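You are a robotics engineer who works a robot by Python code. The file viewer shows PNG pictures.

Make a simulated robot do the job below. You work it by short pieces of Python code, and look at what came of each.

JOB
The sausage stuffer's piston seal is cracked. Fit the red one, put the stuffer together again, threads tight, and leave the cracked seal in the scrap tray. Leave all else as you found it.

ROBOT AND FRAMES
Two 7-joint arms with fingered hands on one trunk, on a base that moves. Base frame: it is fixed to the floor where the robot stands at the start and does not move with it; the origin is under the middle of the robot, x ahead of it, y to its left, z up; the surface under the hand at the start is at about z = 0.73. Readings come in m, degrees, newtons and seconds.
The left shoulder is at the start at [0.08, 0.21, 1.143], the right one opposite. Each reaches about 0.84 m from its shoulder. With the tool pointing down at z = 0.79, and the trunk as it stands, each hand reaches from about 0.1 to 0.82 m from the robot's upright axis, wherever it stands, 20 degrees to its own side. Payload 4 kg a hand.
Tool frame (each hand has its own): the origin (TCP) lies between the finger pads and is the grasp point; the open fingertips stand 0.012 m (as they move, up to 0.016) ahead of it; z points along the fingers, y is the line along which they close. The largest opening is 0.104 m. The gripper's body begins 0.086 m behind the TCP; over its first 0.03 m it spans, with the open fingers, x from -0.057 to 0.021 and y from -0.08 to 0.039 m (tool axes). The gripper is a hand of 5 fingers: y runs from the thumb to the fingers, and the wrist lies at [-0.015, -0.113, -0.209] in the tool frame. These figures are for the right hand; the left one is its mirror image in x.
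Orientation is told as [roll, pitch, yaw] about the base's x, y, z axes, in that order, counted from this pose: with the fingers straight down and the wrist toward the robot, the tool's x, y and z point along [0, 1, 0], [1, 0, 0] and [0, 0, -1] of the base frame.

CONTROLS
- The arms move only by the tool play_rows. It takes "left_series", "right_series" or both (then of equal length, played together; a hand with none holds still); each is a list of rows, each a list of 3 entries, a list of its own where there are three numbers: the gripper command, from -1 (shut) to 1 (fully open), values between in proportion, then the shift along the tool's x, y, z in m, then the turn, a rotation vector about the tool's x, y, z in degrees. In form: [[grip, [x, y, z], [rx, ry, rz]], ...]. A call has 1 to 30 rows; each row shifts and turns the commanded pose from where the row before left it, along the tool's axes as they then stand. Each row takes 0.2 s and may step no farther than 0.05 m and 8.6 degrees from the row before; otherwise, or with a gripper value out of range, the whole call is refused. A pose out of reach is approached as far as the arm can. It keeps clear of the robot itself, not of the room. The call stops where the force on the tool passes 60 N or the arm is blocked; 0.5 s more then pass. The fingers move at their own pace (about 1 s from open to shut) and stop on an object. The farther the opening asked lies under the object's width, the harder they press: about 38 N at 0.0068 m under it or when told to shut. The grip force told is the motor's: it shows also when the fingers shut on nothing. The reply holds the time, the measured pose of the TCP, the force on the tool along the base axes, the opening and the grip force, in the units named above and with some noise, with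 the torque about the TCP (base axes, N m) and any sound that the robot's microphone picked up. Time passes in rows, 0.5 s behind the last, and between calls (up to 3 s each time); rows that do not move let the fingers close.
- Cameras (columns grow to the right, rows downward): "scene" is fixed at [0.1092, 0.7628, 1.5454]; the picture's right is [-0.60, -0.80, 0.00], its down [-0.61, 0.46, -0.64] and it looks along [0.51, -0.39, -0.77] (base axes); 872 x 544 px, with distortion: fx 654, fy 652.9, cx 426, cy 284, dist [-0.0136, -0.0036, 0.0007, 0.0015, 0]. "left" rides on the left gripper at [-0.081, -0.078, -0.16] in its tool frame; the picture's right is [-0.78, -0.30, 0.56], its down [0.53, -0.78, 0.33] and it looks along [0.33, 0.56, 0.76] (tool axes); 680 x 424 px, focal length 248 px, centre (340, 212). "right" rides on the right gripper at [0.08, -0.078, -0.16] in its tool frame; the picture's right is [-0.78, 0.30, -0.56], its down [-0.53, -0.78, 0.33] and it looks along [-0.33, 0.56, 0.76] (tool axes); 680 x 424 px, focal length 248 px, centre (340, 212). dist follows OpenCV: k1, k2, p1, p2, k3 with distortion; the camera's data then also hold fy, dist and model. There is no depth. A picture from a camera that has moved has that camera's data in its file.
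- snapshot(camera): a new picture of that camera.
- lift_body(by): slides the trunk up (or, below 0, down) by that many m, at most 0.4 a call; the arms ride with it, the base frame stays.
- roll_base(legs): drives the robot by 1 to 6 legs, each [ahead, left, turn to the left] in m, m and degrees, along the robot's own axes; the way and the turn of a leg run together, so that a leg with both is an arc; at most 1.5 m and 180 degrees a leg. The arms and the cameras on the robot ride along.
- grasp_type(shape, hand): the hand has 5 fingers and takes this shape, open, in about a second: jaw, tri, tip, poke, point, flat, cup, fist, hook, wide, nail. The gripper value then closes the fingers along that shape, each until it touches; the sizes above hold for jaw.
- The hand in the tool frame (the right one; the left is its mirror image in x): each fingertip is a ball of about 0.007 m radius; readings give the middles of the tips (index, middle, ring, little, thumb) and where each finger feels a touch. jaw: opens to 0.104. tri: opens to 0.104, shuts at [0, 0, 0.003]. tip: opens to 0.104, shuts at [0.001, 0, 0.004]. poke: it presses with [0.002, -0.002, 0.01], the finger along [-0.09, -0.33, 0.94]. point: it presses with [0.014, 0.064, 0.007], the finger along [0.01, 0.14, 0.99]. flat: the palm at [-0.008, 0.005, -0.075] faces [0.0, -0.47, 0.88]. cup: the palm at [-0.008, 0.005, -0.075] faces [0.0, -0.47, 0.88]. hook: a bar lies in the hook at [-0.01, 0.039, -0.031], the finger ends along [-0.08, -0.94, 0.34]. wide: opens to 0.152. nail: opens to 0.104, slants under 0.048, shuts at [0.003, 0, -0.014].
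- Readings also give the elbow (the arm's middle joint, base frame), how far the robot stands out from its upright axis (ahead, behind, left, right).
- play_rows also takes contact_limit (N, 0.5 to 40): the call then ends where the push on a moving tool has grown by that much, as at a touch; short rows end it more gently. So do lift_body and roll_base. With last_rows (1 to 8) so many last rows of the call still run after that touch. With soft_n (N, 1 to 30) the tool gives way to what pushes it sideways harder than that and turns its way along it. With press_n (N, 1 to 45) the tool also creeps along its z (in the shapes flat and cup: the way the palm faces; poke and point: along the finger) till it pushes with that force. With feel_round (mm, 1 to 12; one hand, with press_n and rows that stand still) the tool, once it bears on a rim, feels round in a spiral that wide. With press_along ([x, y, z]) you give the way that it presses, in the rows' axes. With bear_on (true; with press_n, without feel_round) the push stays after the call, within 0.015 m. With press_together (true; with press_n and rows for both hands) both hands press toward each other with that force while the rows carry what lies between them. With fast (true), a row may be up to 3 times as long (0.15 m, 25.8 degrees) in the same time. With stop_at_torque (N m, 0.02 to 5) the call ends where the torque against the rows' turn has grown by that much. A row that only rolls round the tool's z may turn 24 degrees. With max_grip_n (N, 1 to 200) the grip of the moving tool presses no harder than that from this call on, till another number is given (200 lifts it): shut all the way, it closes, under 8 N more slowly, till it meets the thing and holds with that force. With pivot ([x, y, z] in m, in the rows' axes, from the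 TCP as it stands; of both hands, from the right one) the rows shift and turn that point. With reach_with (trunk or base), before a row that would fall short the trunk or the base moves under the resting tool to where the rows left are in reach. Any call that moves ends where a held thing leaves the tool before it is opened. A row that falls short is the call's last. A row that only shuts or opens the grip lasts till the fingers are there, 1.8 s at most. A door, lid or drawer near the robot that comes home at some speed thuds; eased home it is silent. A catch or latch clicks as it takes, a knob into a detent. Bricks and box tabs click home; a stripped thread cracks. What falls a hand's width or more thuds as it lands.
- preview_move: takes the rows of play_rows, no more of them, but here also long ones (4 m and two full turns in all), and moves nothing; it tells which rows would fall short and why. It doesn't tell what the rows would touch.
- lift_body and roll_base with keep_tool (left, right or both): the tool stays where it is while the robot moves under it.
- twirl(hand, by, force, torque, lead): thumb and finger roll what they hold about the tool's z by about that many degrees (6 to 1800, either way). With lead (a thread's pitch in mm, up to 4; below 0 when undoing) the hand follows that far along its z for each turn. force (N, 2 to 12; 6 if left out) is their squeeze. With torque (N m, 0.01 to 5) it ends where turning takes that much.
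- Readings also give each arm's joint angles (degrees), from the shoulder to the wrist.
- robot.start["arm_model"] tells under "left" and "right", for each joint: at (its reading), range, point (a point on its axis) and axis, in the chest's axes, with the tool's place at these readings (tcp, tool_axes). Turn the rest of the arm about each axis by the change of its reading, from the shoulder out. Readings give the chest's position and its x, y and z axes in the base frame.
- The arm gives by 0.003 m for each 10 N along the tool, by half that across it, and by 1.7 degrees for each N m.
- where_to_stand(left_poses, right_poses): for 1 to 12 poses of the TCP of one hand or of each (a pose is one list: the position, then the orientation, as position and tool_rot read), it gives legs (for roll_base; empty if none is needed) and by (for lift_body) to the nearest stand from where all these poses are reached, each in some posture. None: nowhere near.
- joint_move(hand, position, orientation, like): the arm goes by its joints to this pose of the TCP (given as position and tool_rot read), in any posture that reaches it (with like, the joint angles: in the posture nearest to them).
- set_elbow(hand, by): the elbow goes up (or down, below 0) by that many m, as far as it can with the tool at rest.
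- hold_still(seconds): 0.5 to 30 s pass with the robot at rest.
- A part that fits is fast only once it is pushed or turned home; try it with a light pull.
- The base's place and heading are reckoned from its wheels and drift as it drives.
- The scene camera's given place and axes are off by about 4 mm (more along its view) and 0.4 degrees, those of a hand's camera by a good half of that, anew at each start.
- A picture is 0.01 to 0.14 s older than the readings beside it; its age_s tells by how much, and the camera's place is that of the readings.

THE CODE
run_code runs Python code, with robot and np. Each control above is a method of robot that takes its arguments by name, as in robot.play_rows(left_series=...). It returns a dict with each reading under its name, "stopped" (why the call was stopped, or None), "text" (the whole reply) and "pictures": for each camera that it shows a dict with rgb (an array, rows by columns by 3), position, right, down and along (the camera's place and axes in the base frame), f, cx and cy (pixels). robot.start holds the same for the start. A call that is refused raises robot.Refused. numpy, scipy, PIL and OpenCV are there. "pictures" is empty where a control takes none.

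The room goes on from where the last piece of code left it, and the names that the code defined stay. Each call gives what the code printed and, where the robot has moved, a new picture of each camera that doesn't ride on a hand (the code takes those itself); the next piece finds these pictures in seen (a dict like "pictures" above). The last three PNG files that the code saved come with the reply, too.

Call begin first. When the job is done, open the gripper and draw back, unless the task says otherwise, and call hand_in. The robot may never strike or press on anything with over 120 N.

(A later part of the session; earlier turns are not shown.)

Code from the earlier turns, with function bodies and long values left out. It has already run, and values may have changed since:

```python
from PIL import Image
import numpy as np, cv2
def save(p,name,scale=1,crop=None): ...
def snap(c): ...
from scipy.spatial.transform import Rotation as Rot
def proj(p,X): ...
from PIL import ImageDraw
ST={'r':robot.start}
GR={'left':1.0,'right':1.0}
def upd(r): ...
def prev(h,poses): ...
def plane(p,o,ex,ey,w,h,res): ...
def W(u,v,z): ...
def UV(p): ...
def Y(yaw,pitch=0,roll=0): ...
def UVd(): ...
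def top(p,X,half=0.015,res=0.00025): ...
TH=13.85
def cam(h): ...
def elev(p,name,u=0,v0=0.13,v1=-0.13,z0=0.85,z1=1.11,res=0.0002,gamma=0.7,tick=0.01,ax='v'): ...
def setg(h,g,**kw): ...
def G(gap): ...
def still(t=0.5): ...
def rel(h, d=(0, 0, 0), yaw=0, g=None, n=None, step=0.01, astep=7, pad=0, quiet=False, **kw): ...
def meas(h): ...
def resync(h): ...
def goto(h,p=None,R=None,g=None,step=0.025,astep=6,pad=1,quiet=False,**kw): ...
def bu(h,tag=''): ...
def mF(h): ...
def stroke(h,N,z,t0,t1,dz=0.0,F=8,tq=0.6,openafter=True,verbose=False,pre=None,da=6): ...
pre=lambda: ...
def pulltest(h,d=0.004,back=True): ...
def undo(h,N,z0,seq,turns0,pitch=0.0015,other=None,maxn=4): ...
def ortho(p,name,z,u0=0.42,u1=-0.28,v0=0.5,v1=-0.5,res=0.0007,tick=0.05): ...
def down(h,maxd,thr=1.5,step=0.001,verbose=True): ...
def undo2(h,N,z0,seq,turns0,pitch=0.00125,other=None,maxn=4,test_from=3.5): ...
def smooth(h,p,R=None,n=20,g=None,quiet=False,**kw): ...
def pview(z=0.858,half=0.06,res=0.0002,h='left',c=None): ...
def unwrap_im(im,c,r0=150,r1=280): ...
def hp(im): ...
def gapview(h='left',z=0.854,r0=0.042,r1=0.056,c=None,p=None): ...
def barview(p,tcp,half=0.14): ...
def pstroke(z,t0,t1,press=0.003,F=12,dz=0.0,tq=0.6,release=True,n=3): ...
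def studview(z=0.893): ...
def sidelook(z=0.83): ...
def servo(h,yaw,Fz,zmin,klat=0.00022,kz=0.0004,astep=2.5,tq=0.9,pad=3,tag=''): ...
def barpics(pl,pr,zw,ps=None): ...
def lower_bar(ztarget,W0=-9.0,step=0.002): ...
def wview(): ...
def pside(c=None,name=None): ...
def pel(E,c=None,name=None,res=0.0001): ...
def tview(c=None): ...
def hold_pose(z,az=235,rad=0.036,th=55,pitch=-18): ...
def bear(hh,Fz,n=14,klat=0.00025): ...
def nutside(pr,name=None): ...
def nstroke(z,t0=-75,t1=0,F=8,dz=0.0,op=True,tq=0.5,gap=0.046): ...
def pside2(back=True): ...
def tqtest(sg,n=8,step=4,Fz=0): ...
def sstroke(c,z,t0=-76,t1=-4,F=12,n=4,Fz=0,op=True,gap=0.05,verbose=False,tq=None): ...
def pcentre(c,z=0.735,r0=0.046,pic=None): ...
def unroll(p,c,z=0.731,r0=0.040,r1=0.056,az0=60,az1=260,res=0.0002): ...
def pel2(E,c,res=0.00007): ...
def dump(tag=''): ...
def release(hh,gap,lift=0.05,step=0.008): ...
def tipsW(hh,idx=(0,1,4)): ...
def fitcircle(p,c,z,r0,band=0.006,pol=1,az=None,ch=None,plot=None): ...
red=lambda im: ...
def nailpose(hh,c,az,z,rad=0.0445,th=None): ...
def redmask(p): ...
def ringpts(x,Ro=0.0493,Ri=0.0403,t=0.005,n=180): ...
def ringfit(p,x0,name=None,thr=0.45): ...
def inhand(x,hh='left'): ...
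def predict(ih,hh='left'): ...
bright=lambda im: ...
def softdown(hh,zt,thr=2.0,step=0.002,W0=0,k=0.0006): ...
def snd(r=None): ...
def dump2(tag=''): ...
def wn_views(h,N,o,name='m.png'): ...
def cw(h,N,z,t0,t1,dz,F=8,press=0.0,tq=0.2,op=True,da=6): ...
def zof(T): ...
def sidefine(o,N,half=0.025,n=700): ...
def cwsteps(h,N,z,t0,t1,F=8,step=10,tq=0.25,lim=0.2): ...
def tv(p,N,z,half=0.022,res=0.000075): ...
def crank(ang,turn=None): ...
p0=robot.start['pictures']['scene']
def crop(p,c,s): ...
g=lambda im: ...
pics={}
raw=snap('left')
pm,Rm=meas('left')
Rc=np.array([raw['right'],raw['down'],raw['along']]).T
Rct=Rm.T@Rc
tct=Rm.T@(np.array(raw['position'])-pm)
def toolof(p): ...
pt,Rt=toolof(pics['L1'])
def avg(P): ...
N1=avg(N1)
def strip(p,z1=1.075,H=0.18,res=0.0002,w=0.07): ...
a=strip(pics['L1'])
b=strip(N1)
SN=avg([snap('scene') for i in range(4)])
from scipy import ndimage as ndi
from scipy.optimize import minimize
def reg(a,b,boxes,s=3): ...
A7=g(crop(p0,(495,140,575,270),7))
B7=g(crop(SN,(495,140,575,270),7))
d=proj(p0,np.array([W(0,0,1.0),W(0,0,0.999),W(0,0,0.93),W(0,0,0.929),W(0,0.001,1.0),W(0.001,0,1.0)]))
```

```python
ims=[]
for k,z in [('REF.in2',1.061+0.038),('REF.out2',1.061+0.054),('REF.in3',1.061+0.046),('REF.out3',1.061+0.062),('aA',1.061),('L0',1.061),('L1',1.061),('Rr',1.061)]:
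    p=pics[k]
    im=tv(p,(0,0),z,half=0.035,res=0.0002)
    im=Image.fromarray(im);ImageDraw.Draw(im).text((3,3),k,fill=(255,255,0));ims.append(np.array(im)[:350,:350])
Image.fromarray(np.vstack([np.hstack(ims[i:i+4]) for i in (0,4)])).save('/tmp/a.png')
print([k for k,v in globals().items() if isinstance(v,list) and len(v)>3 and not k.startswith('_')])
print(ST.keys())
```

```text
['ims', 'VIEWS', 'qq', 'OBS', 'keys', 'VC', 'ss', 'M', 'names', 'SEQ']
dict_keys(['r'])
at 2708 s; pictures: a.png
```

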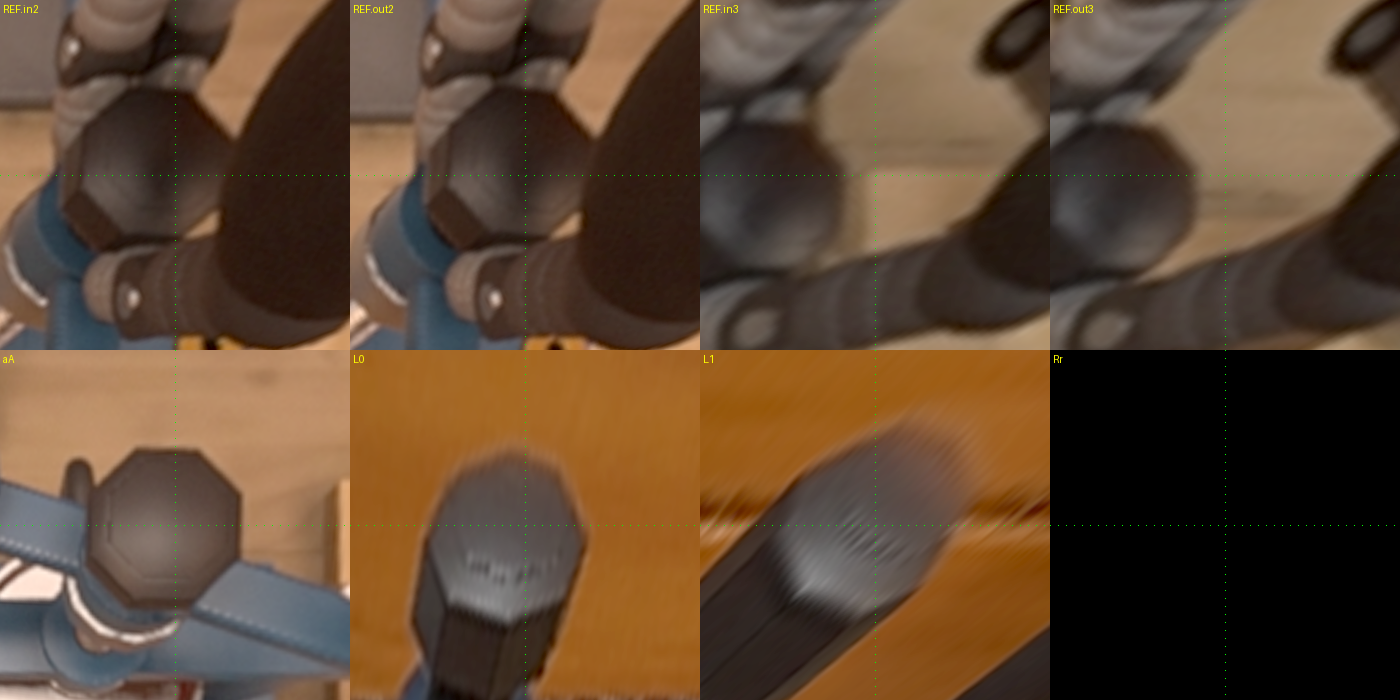

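```python
ims=[]
for k in ['L0','VC0','VC4','aA']:
    for N in [(0.001,0.0955),(0,-0.094)]:
        im=tv(pics[k],N,0.955,half=0.035,res=0.0002)
        im=Image.fromarray(im);ImageDraw.Draw(im).text((3,3),k+str(N),fill=(255,255,0));ims.append(np.array(im)[:350,:350])
pr=cam('right')
for p in (pr,cam('left')):
    for N in [(0.001,0.0955),(0,-0.094)]:
        ims.append(tv(p,N,0.955,half=0.035,res=0.0002)[:350,:350])
Image.fromarray(np.vstack([np.hstack(ims[i:i+4]) for i in (0,4,8)])).save('/tmp/a.png')
```

```text
at 2708 s; pictures: a.png
```

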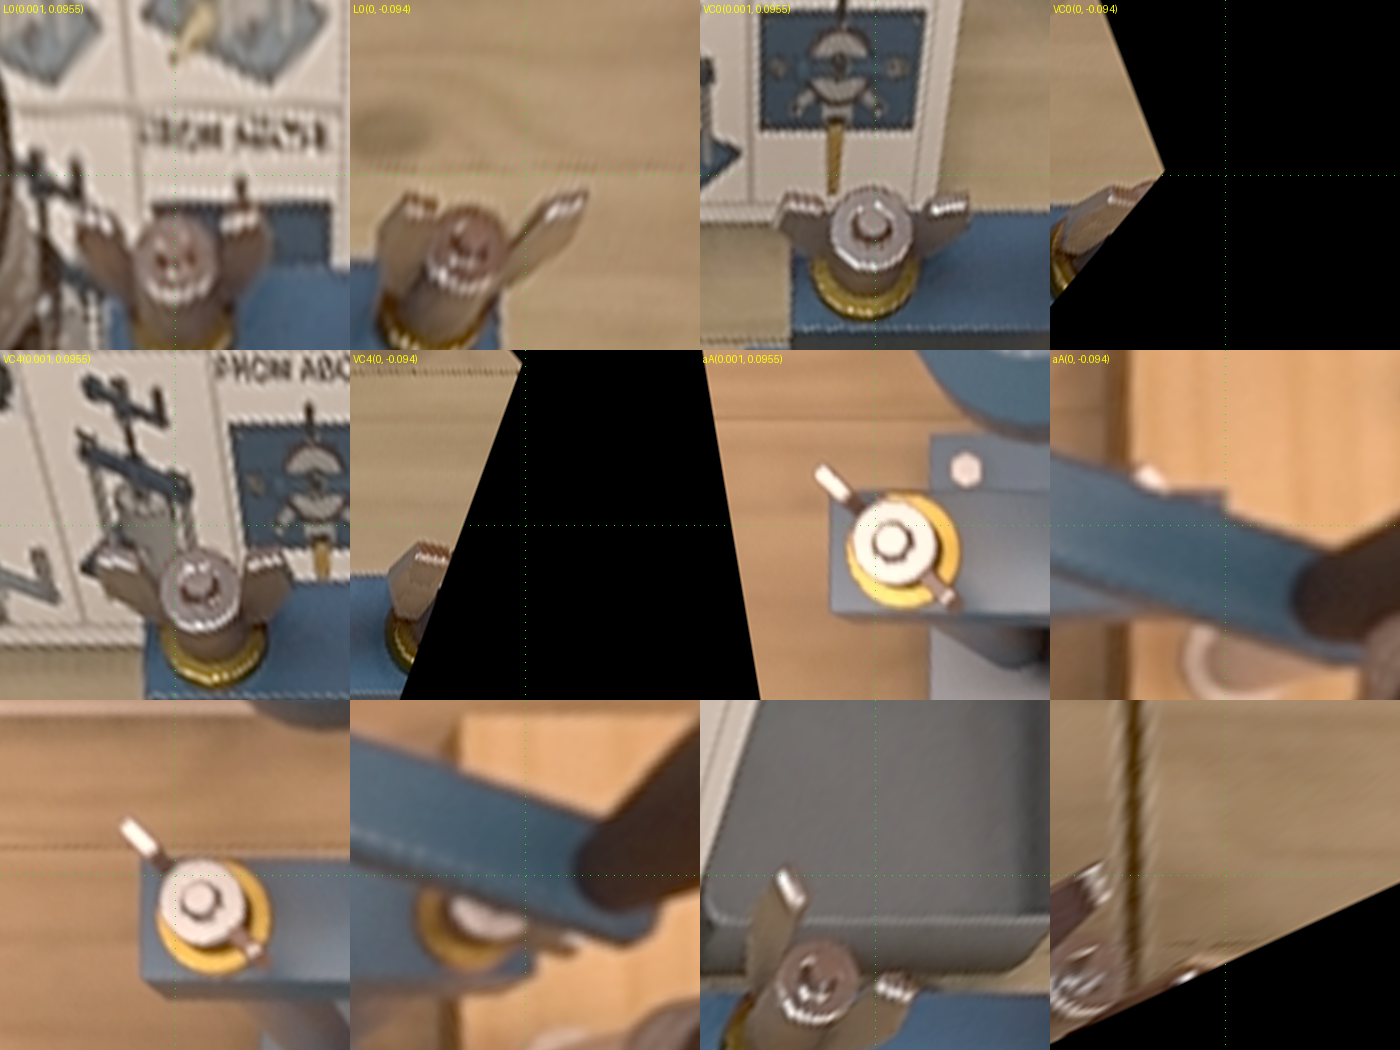

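```python
h='right'
print(UV(meas(h)[0]),ST['r']['right_tool_rot'])
crank(1.5)
setg(h,G(0.024));setg(h,-1,max_grip_n=10);rel(h,n=1,pad=3,quiet=True);dump2('grip')
for a in (7,5,5,4):
    r,tq=crank(a)
    if r['stopped']: break
setg(h,G(0.045));still(0.5)
SN2=avg([snap('scene') for i in range(4)]);N2=avg([snap('left') for i in range(4)])
Image.fromarray(np.hstack([g(crop(p0,(480,100,600,270),5)),g(crop(SN2,(480,100,600,270),5))])).save('/tmp/a.png')
b2=strip(N2);Image.fromarray(np.hstack([a if False else strip(pics['L1']),b,b2])).save('/tmp/b.png')
a1=strip(pics['L1'])
for nm,X in (('L1->now',a1),('N1->now',b)):
    print(nm,'boss',reg(X,b2,[(55,640,122,790),(215,640,285,790),(122,738,215,790)]),'collar',reg(X,b2,[(70,345,125,400),(215,345,275,385)]),'hub',reg(X,b2,[(110,165,235,222)]),'knob',reg(X,b2,[(110,35,230,75)]))
Image.fromarray(np.hstack([tv(p,(0,0.01),1.061,half=0.035,res=0.00015) for p in (p0,SN,SN2)])).save('/tmp/c.png')
```

```text
[-0.0283 -0.0713  1.0697] [-0.1, 0.0, 1.8]
az -109.4 r 0.0768 F [-0.02 -0.   -0.17] Mz -0.01 torque -0.011 gap 0.0454  
grip th -10.3 [-0.026  -0.0727  1.0688] F [1.77 0.13 0.21] M [-0.01, -0.02, 0.02] gap 0.015 gf 10.3 tips [[0, 15, 4], [0, -14, 4]] touch [[0, 11, 6], [0, -9, 4]]  
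az -105.1 r 0.0770 F [-3.92  1.48 -0.12] Mz 0.0 torque -0.321 gap 0.0146  
az -99.3 r 0.0782 F [-3.86  0.93  0.28] Mz 0.02 torque -0.290 gap 0.0146  
az -93.1 r 0.0776 F [-2.93  0.43  0.24] Mz -0.03 torque -0.259 gap 0.0146  
az -88.9 r 0.0779 F [-1.59  0.39  0.59] Mz -0.03 torque -0.153 gap 0.0147  
L1->now boss (array([-2.46,  1.66]), np.float64(0.995)) collar (array([-4.11,  2.44]), np.float64(0.962)) hub (array([-3.7 ,  2.92]), np.float64(0.994)) knob (array([-3.82,  3.09]), np.float64(0.996))
N1->now boss (array([-0.92, -0.59]), np.float64(0.982)) collar (array([-3.48, -0.78]), np.float64(0.98)) hub (array([-2.22, -2.09]), np.float64(0.973)) knob (array([-2.44, -1.11]), np.float64(0.994))
at 2721 s; pictures: scene, a.png, b.png, c.png
```

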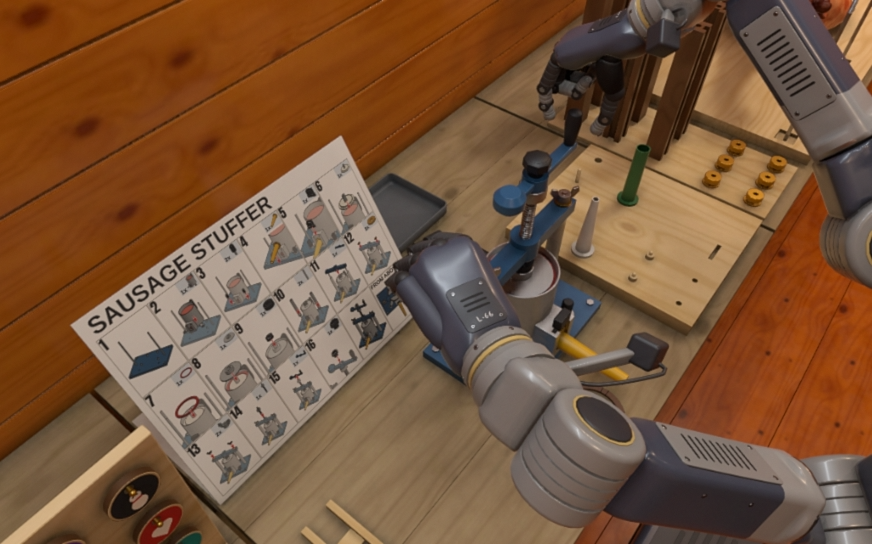

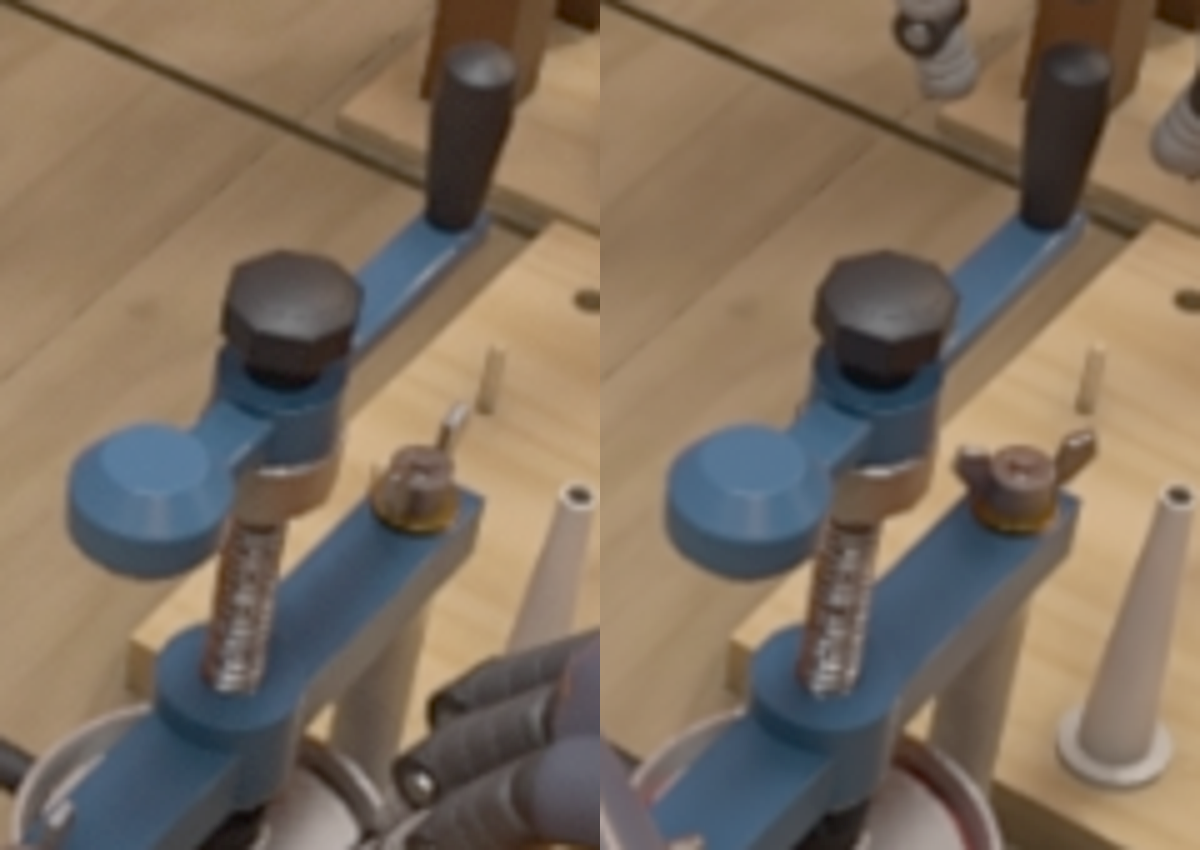

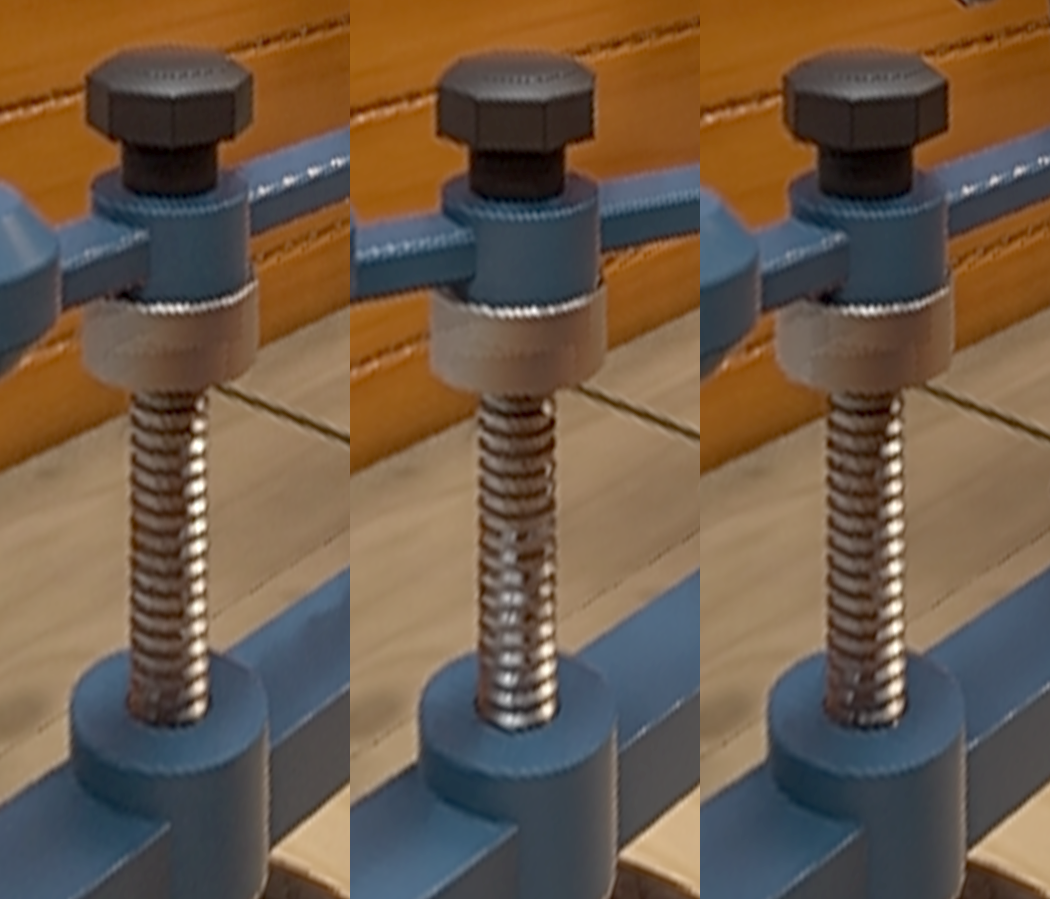

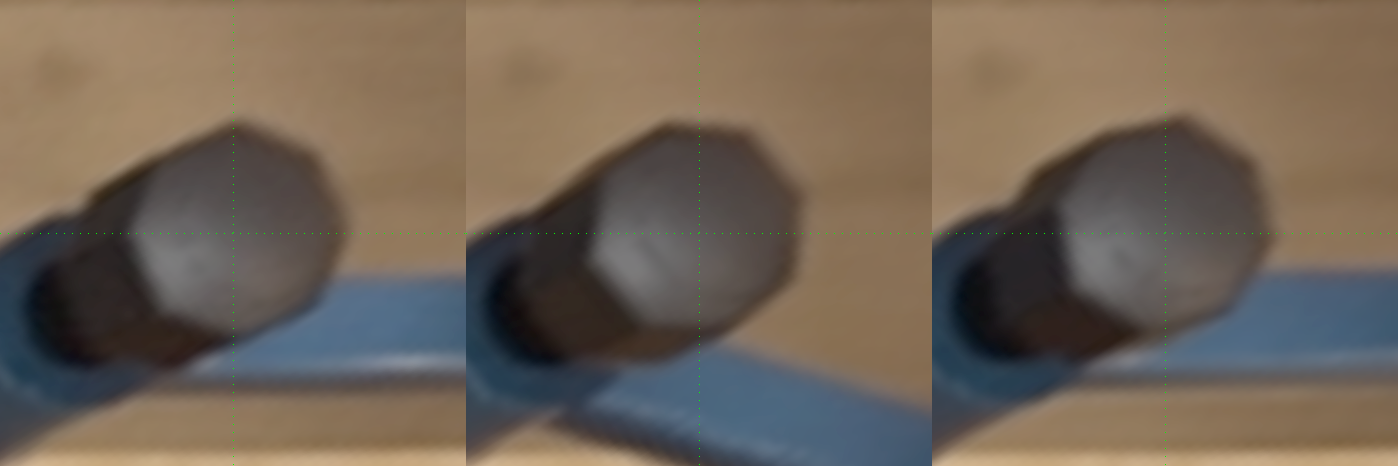

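```python
rel(h,(0,0,0.05),step=0.008,quiet=True)
goto(h,W(0.0003,0.0002,1.12),Y(13),g=G(0.052),step=0.01,quiet=True)
goto(h,W(0.0003,0.0002,1.058),Y(13),step=0.006,contact_limit=5,pad=2)
def Mz(n=6):
    M=[ST['r'][h+'_moment'][2]]
    for i in range(n-1):
        still(0.5);M.append(ST['r'][h+'_moment'][2])
    return np.mean(M)
print('free',Mz())
setg(h,G(0.036));setg(h,-1,max_grip_n=12);rel(h,n=1,pad=3,quiet=True);dump2('grip');print(Mz())
KS=[snap('scene')]
for i in range(4):
    r=rel(h,yaw=-5,n=1,pad=2,stop_at_torque=0.22,quiet=True);m=Mz();print('th %.1f'%(ST['r'][h+'_tool_rot'][2]-TH),'Mz %.3f'%m,r['stopped'],snd());KS.append(snap('scene'))
    if r['stopped'] or m>0.18: break
Image.fromarray(np.hstack([g(crop(p,(485,100,595,230),3)) for p in KS[:1]+KS[-3:]])).save('/tmp/a.png')
```

```text
r uvz [0.0005 0.0005 1.0582] d [0.6 0.9 0.5] rp [-0.2  0.1] th 13.2 F [-0.4 -0.2  0.8] M [ 0.01 -0.01 -0.05] gap 0.0508 gf 0.1 
  > left_mean force: [-0.02, -0.11, 0.39]
  > right_mean force: [-0.15, 0.12, 0.35]
free -0.011666666666666665
grip th 13.2 [0.0013 0.0014 1.0589] F [ 1.14 -0.07  0.07] M [-0.01, -0.05, 0.02] gap 0.0285 gf 12.0 tips [[-1, 22, 4], [0, -22, 2]] touch [[-1, 17, 4], [1, -16, 3]]  
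0.03666666666666667
th 8.0 Mz 0.130 None 
th 3.3 Mz 0.175 None 
th -1.5 Mz 0.167 None 
th -6.5 Mz 0.217 None
at 2749 s; pictures: scene, a.png
```

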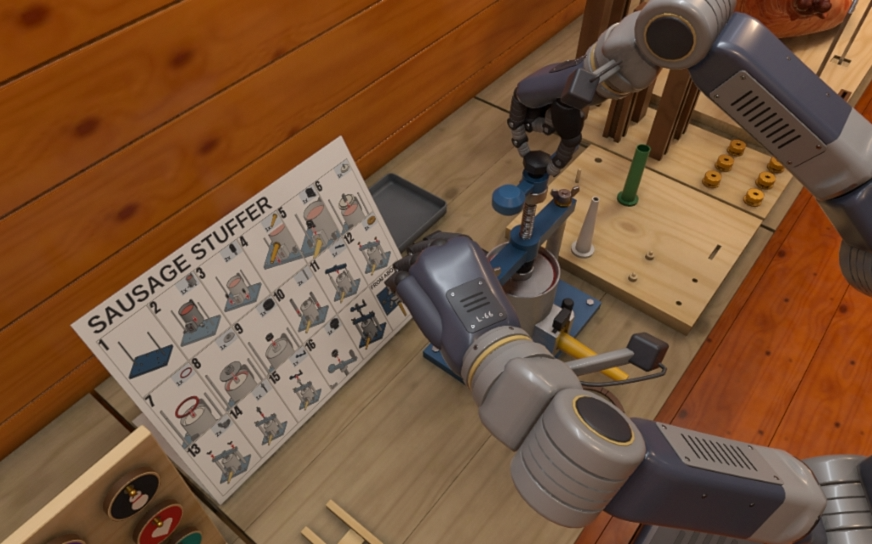

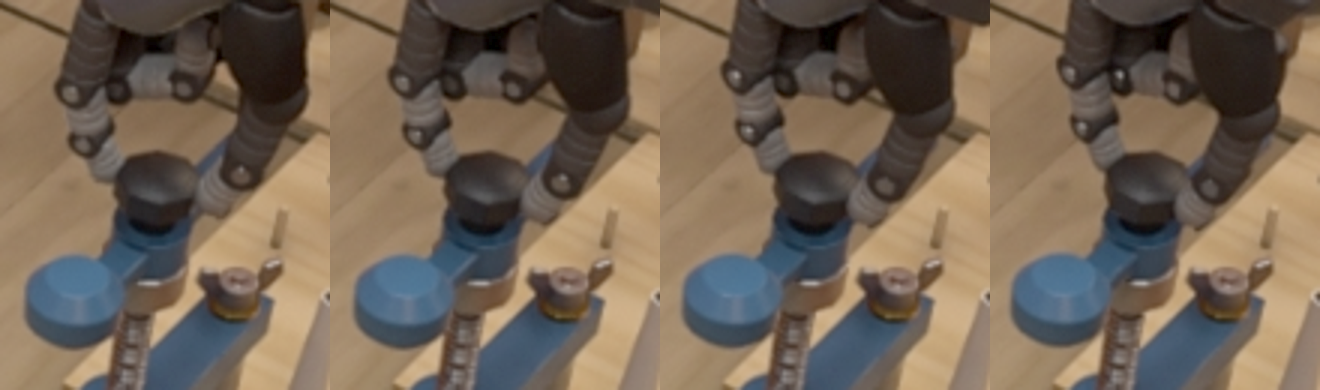

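```python
setg(h,G(0.052));still(0.5)
rel(h,(0,0,0.062),step=0.008,quiet=True)
goto(h,W(-0.002,-0.078,1.12),Y(8),g=G(0.045),step=0.01,quiet=True)
SN3=avg([snap('scene') for i in range(3)]);N3=avg([snap('left') for i in range(4)]);pr=cam('right')
Image.fromarray(np.hstack([tv(SN3,(0,0.01),1.061,half=0.035,res=0.00015),tv(SN3,(-0.002,-0.068),1.082,half=0.035,res=0.00015),tv(pr,(-0.002,-0.078),1.082,half=0.035,res=0.00015)])).save('/tmp/a.png')
```

```text
at 2755 s; pictures: scene, a.png
```

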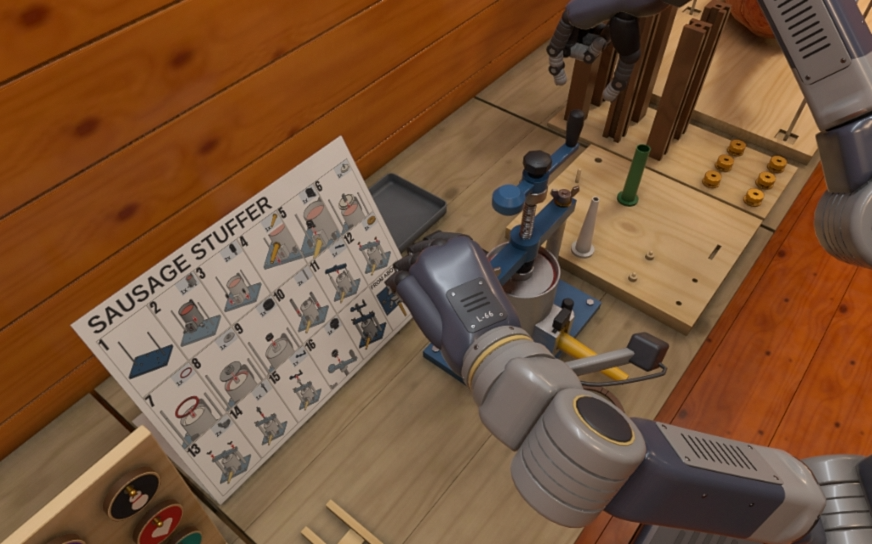

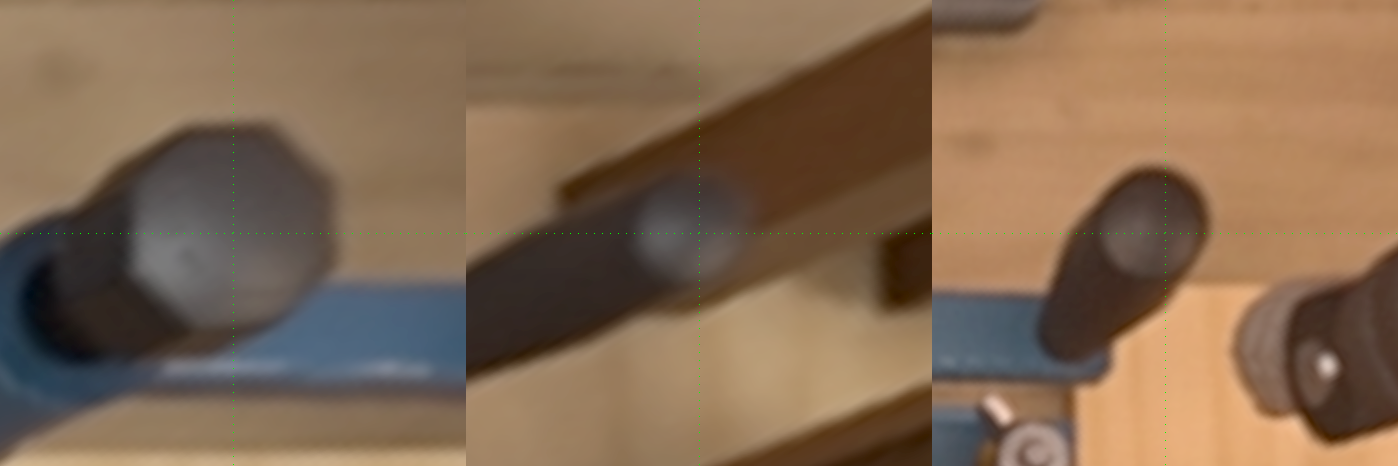

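```python
goto(h,W(-0.002,-0.0777,1.069),Y(8),step=0.006,contact_limit=5,pad=2,quiet=True)
setg(h,G(0.024));setg(h,-1,max_grip_n=10);rel(h,n=1,pad=3,quiet=True);dump2('grip')
for i in range(6):
    r,tq=crank(-4)
    T=[tq]
    for j in range(3):
        r=still(0.6) or ST['r'];r=ST['r'];q=UV(meas(h)[0]);F=mF(h);T.append((q[0]-0.0005)*F[1]-q[1]*F[0]+r[h+'_moment'][2])
    az=np.degrees(np.arctan2(q[1],q[0]-0.0005));print('   avg torque %.3f az %.1f'%(np.mean(T),az))
    if r['stopped'] or np.mean(T)>0.35 or az<-110: break
setg(h,G(0.045));still(0.5)
SN4=avg([snap('scene') for i in range(3)]);N4=avg([snap('left') for i in range(4)])
Image.fromarray(np.hstack([tv(p,(0,0.01),1.061,half=0.035,res=0.00015) for p in (SN3,SN4)])).save('/tmp/a.png')
b3,b4=strip(N3),strip(N4)
print('boss',reg(b3,b4,[(55,640,122,790),(215,640,285,790),(122,738,215,790)]),'collar',reg(b3,b4,[(70,345,125,400),(215,345,275,385)]),'hub',reg(b3,b4,[(110,165,235,222)]),'knob',reg(b3,b4,[(110,35,230,75)]))
```

```text
grip th 7.8 [-0.0024 -0.0784  1.0681] F [1.96 0.39 0.15] M [0.02, 0.0, 0.01] gap 0.0153 gf 10.5 tips [[0, 15, 3], [0, -15, 2]] touch [[0, 11, 6], [0, -9, 2]]  
az -96.2 r 0.0767 F [2.99 0.58 0.72] Mz 0.03 torque 0.253 gap 0.0153  
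   avg torque 0.250 az -96.3
az -99.7 r 0.0777 F [ 3.92 -0.23  0.46] Mz 0.04 torque 0.343 gap 0.0153  
   avg torque 0.297 az -99.7
az -104.2 r 0.0772 F [ 3.94 -0.52  0.91] Mz 0.04 torque 0.345 gap 0.0152  
   avg torque 0.326 az -104.2
az -106.7 r 0.0777 F [ 4.08 -0.51  0.21] Mz 0.06 torque 0.375 gap 0.0152  
   avg torque 0.355 az -106.8
boss (array([0.44, 0.89]), np.float64(0.988)) collar (array([1.68, 0.62]), np.float64(0.979)) hub (array([2.47, 1.79]), np.float64(0.984)) knob (array([0.34, 0.71]), np.float64(0.996))
at 2775 s; pictures: scene, a.png
```

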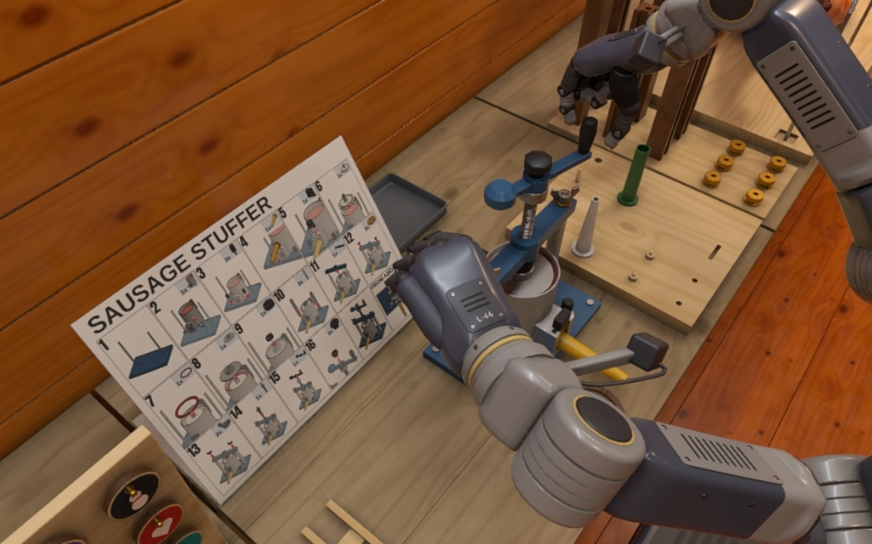

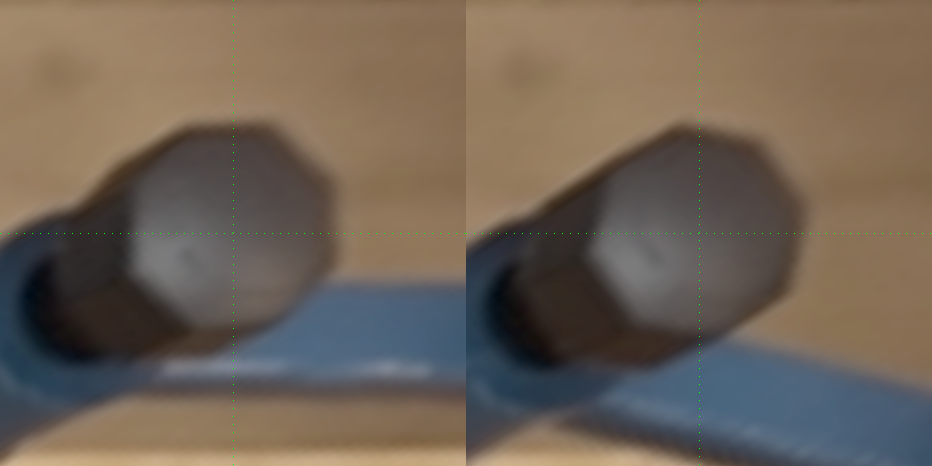

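```python
rel(h,(0,0,0.06),step=0.008,quiet=True)
goto('left',W(-0.12,0.30,1.03),Y(-40,-30),step=0.015,quiet=True)
goto('right',W(-0.20,-0.09,1.13),Y(0),step=0.015,quiet=True)
goto('right',W(-0.20,-0.05,1.03),Y(0),step=0.015,quiet=True)
upd(robot.lift_body(by=-0.10));resync('left');resync('right')
upd(robot.grasp_type(shape='nail',hand='right'));GR['right']=1;resync('right')
setg('right',G(0.021))
bu('left');bu('right');print(ST['r']['chest position'],ST['r']['right_fingertips'])
pl=cam('left');pr=cam('right')
Image.fromarray(np.hstack([tv(p,(-0.171,0.053),0.725,half=0.09,res=0.0003) for p in (pl,pr)])).save('/tmp/a.png')
for p in (pl,pr): fitcircle(p,(-0.171,0.053),0.725,0.0495,band=0.005,pol=-1,az=np.arange(-20,200,4))
save(pr,'/tmp/b.png',1.5)
```

```text
l uvz [-0.12    0.299   0.9314] d [-1.1  1.2 -1.6] rp [ -0.1 -30.2] th -39.8 F [-0.4 -1.   0.1] M [ 0.01 -0.01  0.  ] gap 0.028 gf 0.1 
 r uvz [-0.2008 -0.0501  0.9308] d [-0.  -0.1 -0.3] rp [-0.2  0.3] th -0.0 F [ 0.1 -0.8  0.5] M [0.   0.01 0.02] gap 0.0211 gf 0.1 
[-0.028, 0.1202, 1.1853] [[0.003, 0.017, -0.0141], [-0.0096, -0.0042, -0.0484], [-0.0245, -0.0067, -0.0561], [-0.0364, -0.0077, -0.0628], [0.0014, -0.0182, -0.0162]]
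circle [-0.173   0.0571] R 0.0488 n 45 / 55
circle [-0.1704  0.0542] R 0.0496 n 45 / 55
at 2789 s; pictures: scene, a.png, b.png
```

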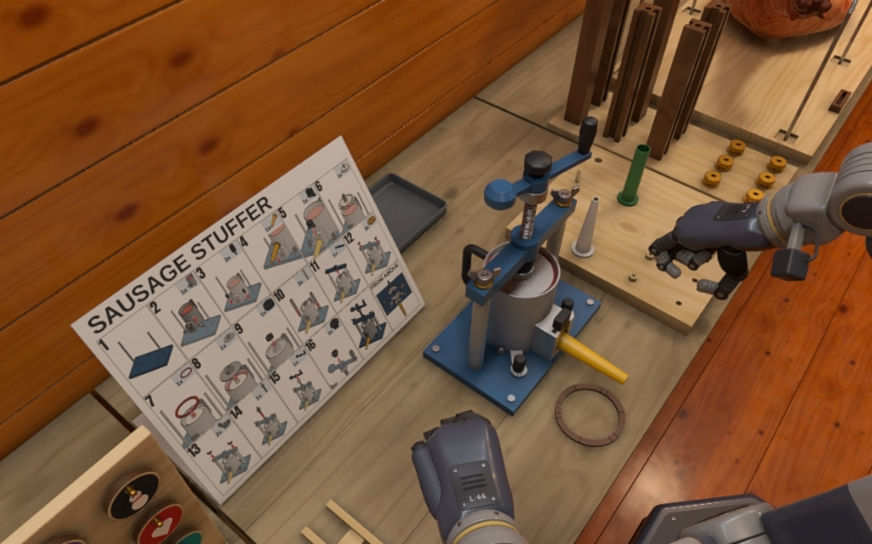

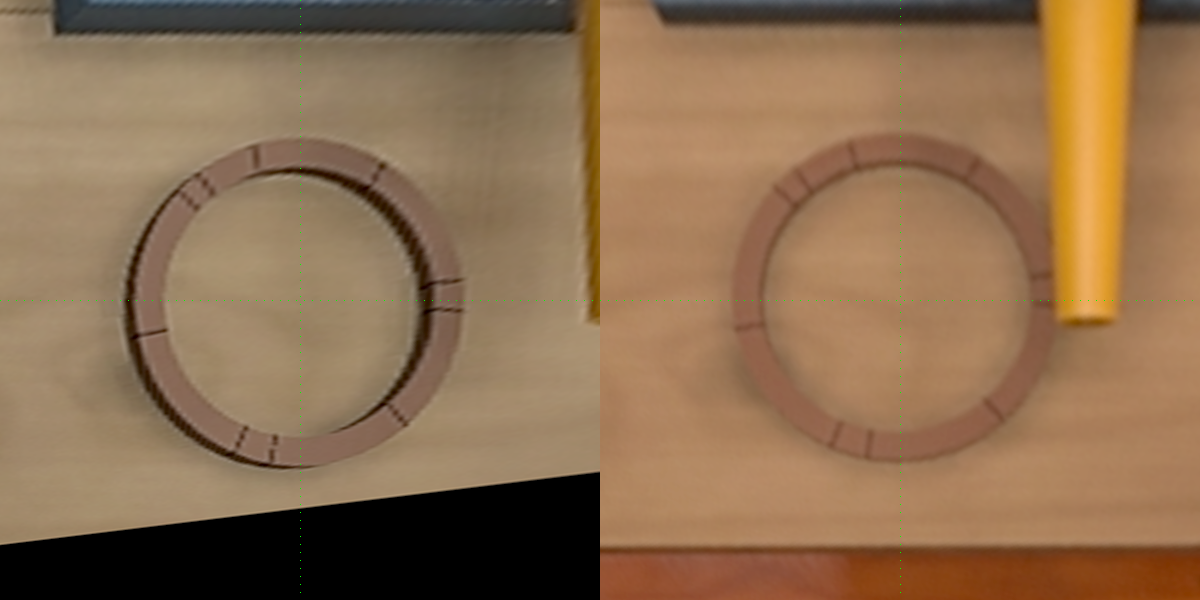

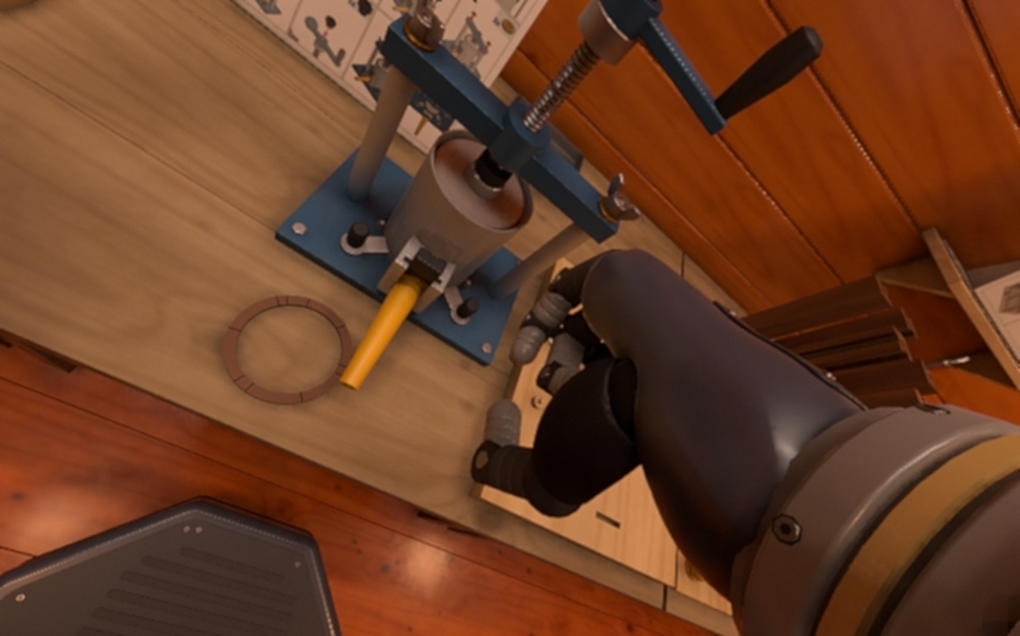

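```python
SC=(-0.171,0.054)
pp,Rp=nailpose('right',SC,150,0.7185,rad=0.0435,th=-30)
print(UV(pp))
prev('right',[(pp+[0,0,0.15],Rp),(pp,Rp),(pp+W(0,0.04,0)-W(0,0,0)+[0,0,0.02],Rp)])
def PO(u,v,z,th,pitch=0): return [*W(u,v,z).tolist(),0.,float(pitch),float(TH+th)]
for th,pitch in [(30,-18),(45,-18),(45,0)]:
    t=np.array([0.30,-0.07])-0.0435*np.array([np.cos(np.radians(th)),np.sin(np.radians(th))])
    try:
        r=robot.where_to_stand(right_poses=[PO(*t,0.72,th,pitch),PO(*t,0.90,th,pitch)]);print(th,pitch,r['text'])
    except Exception as e: print(e)
im=top(SN4,W(0.15,-0.2,0.745),0.35,0.0008);im2=top(pics['pr'],W(0.15,-0.2,0.745),0.35,0.0008)
def grid(im,c,half,res,t=0.1):
    im=Image.fromarray(g(im));d=ImageDraw.Draw(im)
    for u in np.arange(np.ceil((c[0]-half)/t)*t,c[0]+half,t):
        for v in np.arange(np.ceil((c[1]-half)/t)*t,c[1]+half,t):
            x=(c[1]+half-v)/res;y=(c[0]+half-u)/res;d.ellipse([x-1.5,y-1.5,x+1.5,y+1.5],fill=(0,255,0));d.text((x+3,y),'%.2f,%.2f'%(u,v),fill=(0,255,255))
    return im
grid(im,(0.15,-0.2),0.35,0.0008).save('/tmp/a.png');grid(im2,(0.15,-0.2),0.35,0.0008).save('/tmp/b.png')
```

```text
[-0.2092  0.0738  0.7185]
every row is in reach
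right fingertips at the last pose, as now bent (base frame): [[0.298, 0.353, 0.753], [0.274, 0.347, 0.787], [0.267, 0.333, 0.795], [0.263, 0.322, 0.801], [0.264, 0.362, 0.755]]
30 -18 legs: [[0.15, 0.0, 0.0]]
by: -0.2
45 -18 legs: [[0.225, 0.0, 0.0]]
by: -0.1
45 0 legs: [[0.3, 0.0, 0.0]]
by: 0.0
at 2789 s; pictures: scene, a.png, b.png
```

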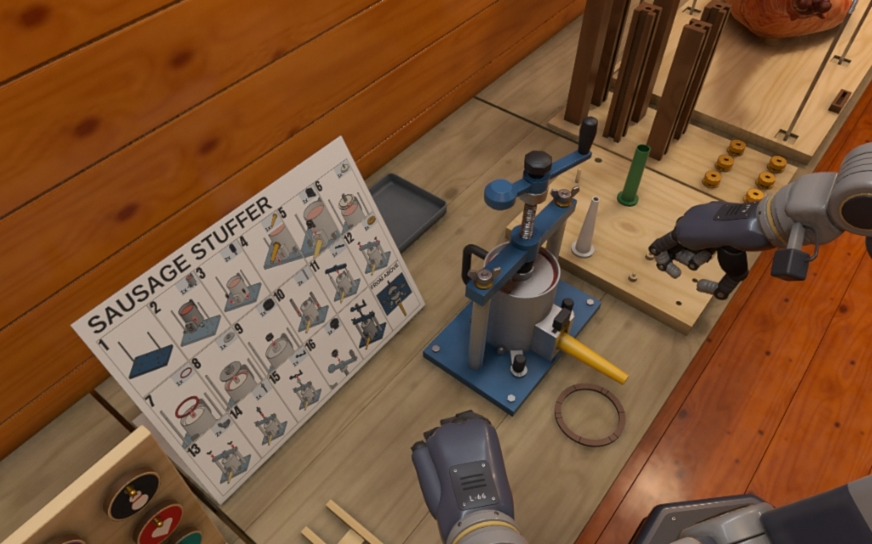

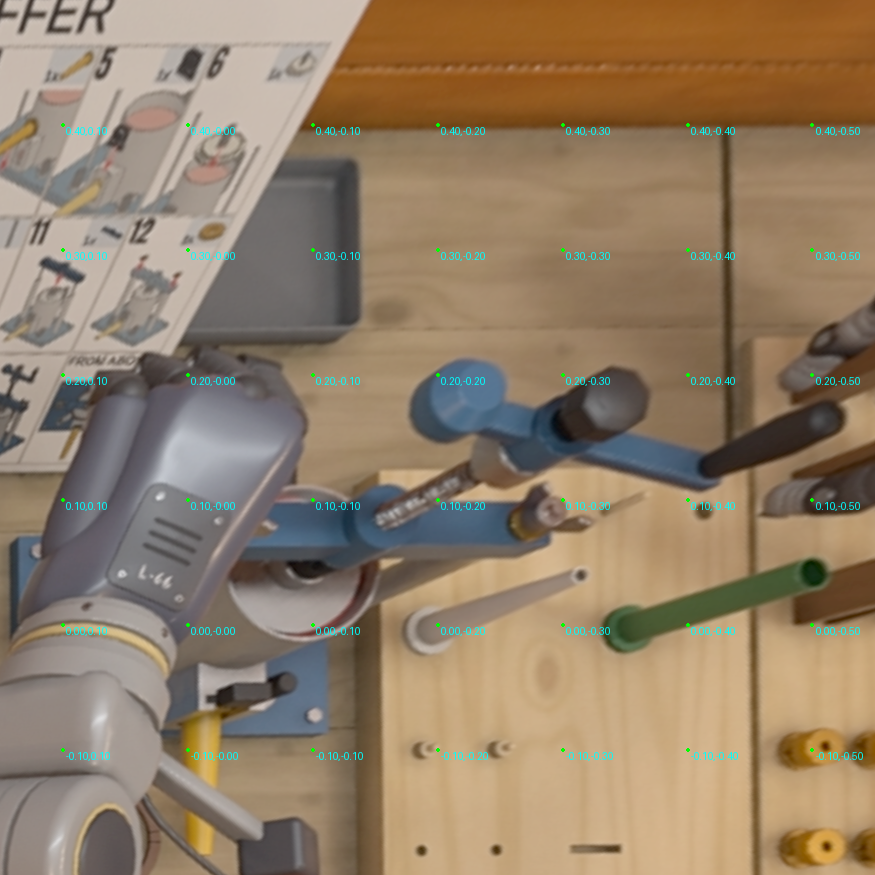

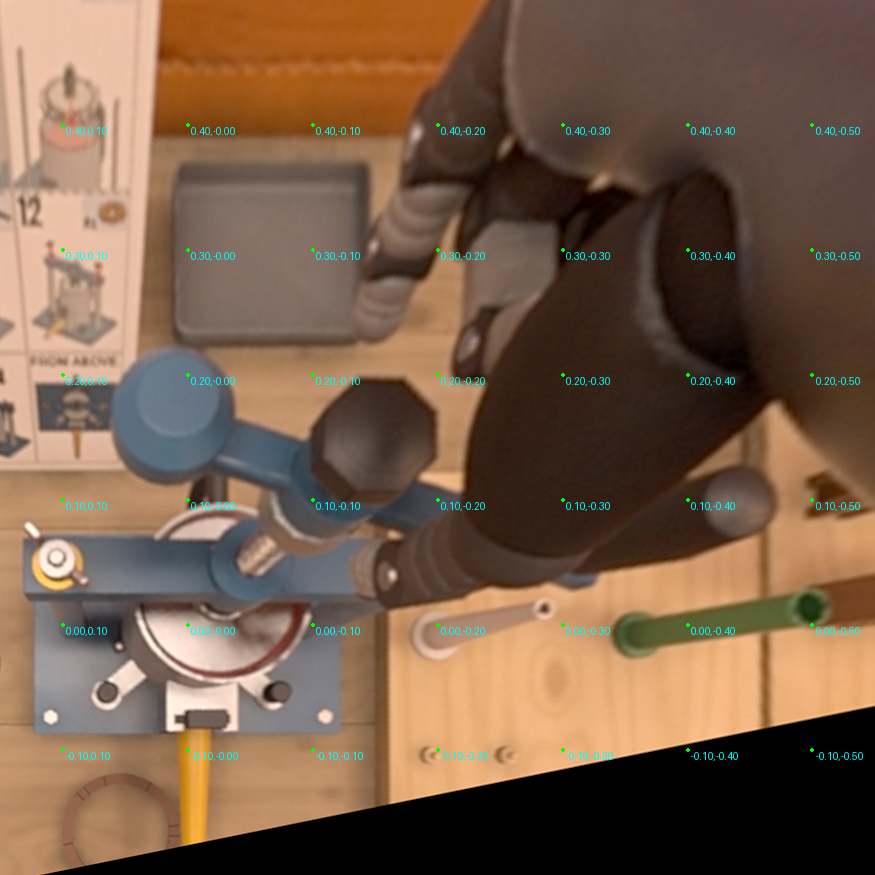

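```python
r=prev('left',[(W(-0.25,0.32,0.93),Y(-70,-30)),(W(-0.30,0.30,0.90),Y(-95,-40))])
r=prev('left',[(W(-0.32,0.30,0.90),Y(-60,-30)),(W(-0.33,0.30,0.70),Y(-70,-45))])
print(ST['r']['left_elbow'],ST['r']['left_joint angles'])
```

```text
every row is in reach
left fingertips at the last pose, as now bent (base frame): [[0.149, 0.495, 0.91], [0.15, 0.549, 0.933], [0.165, 0.558, 0.937], [0.175, 0.565, 0.942], [0.144, 0.53, 0.882]]
left hand would fall short: row 1, 2 (row 1: joint 1, 6 at its end (1 is at the shoulder); short by 0.059 m and 6.0 degrees; another posture of the arm reaches the last pose; with reach_with the robot looks for a place from which the rows are in reach)
left fingertips at the last pose, as now bent (base frame): [[0.126, 0.493, 0.712], [0.104, 0.543, 0.73], [0.113, 0.558, 0.733], [0.119, 0.569, 0.738], [0.108, 0.52, 0.681]]
[0.084, 0.4021, 0.9062] [27.0, 24.0, 30.5, 95.9, 60.2, -109.6, -69.1]
at 2789 s; pictures: scene
```

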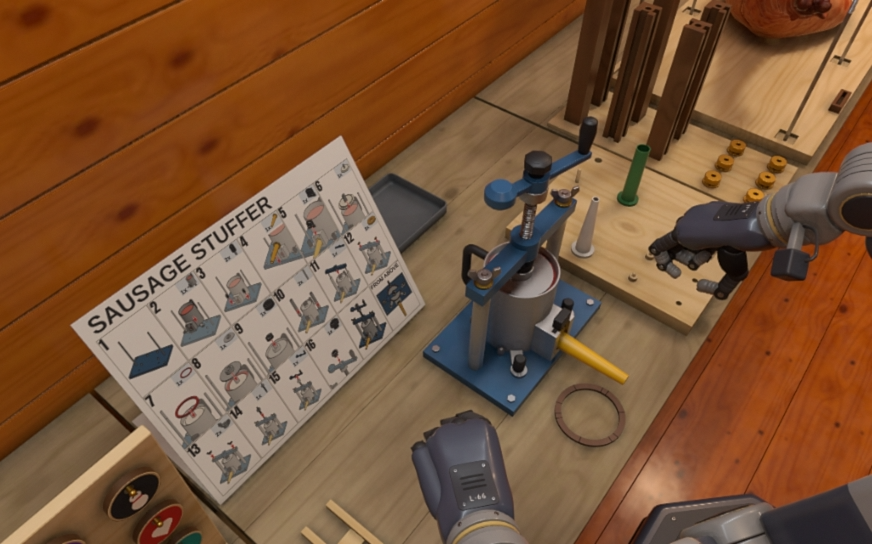

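```python
goto('left',W(-0.25,0.32,0.93),Y(-70,-30),step=0.015,quiet=True)
goto('left',W(-0.31,0.30,0.90),Y(-100,-35),step=0.015,pad=2)
pl=cam('left');save(pl,'/tmp/a.png',1.8)
print(UV(pl['position']),UV(ST['r']['left_elbow']),ST['r']['left_joint angles'],ST['r']['stands out'])
elev(pl,'/tmp/b.png',u=-0.0425,v0=0.1,v1=-0.9,z0=0.0,z1=1.2,res=0.0012,tick=0.1,ax='u');
```

```text
l uvz [-0.31    0.3007  0.9005] d [-0.   0.9  0.7] rp [ -0.1 -35.2] th -100.4 F [0.2 0.5 0.6] M [ 0.03 -0.03  0.04] gap 0.028 gf 0.0 
  > left_mean force: [-0.1, -0.12, 0.14]
  > right_mean force: [-0.21, -0.13, -0.18]
[-0.362   0.4711  0.9852] [-0.547   0.4219  1.0338] [98.3, 59.9, -90.7, 77.1, 126.9, -115.7, -107.3] [0.426, 0.27, 0.598, 0.289]
at 2793 s; pictures: scene, a.png, b.png
```

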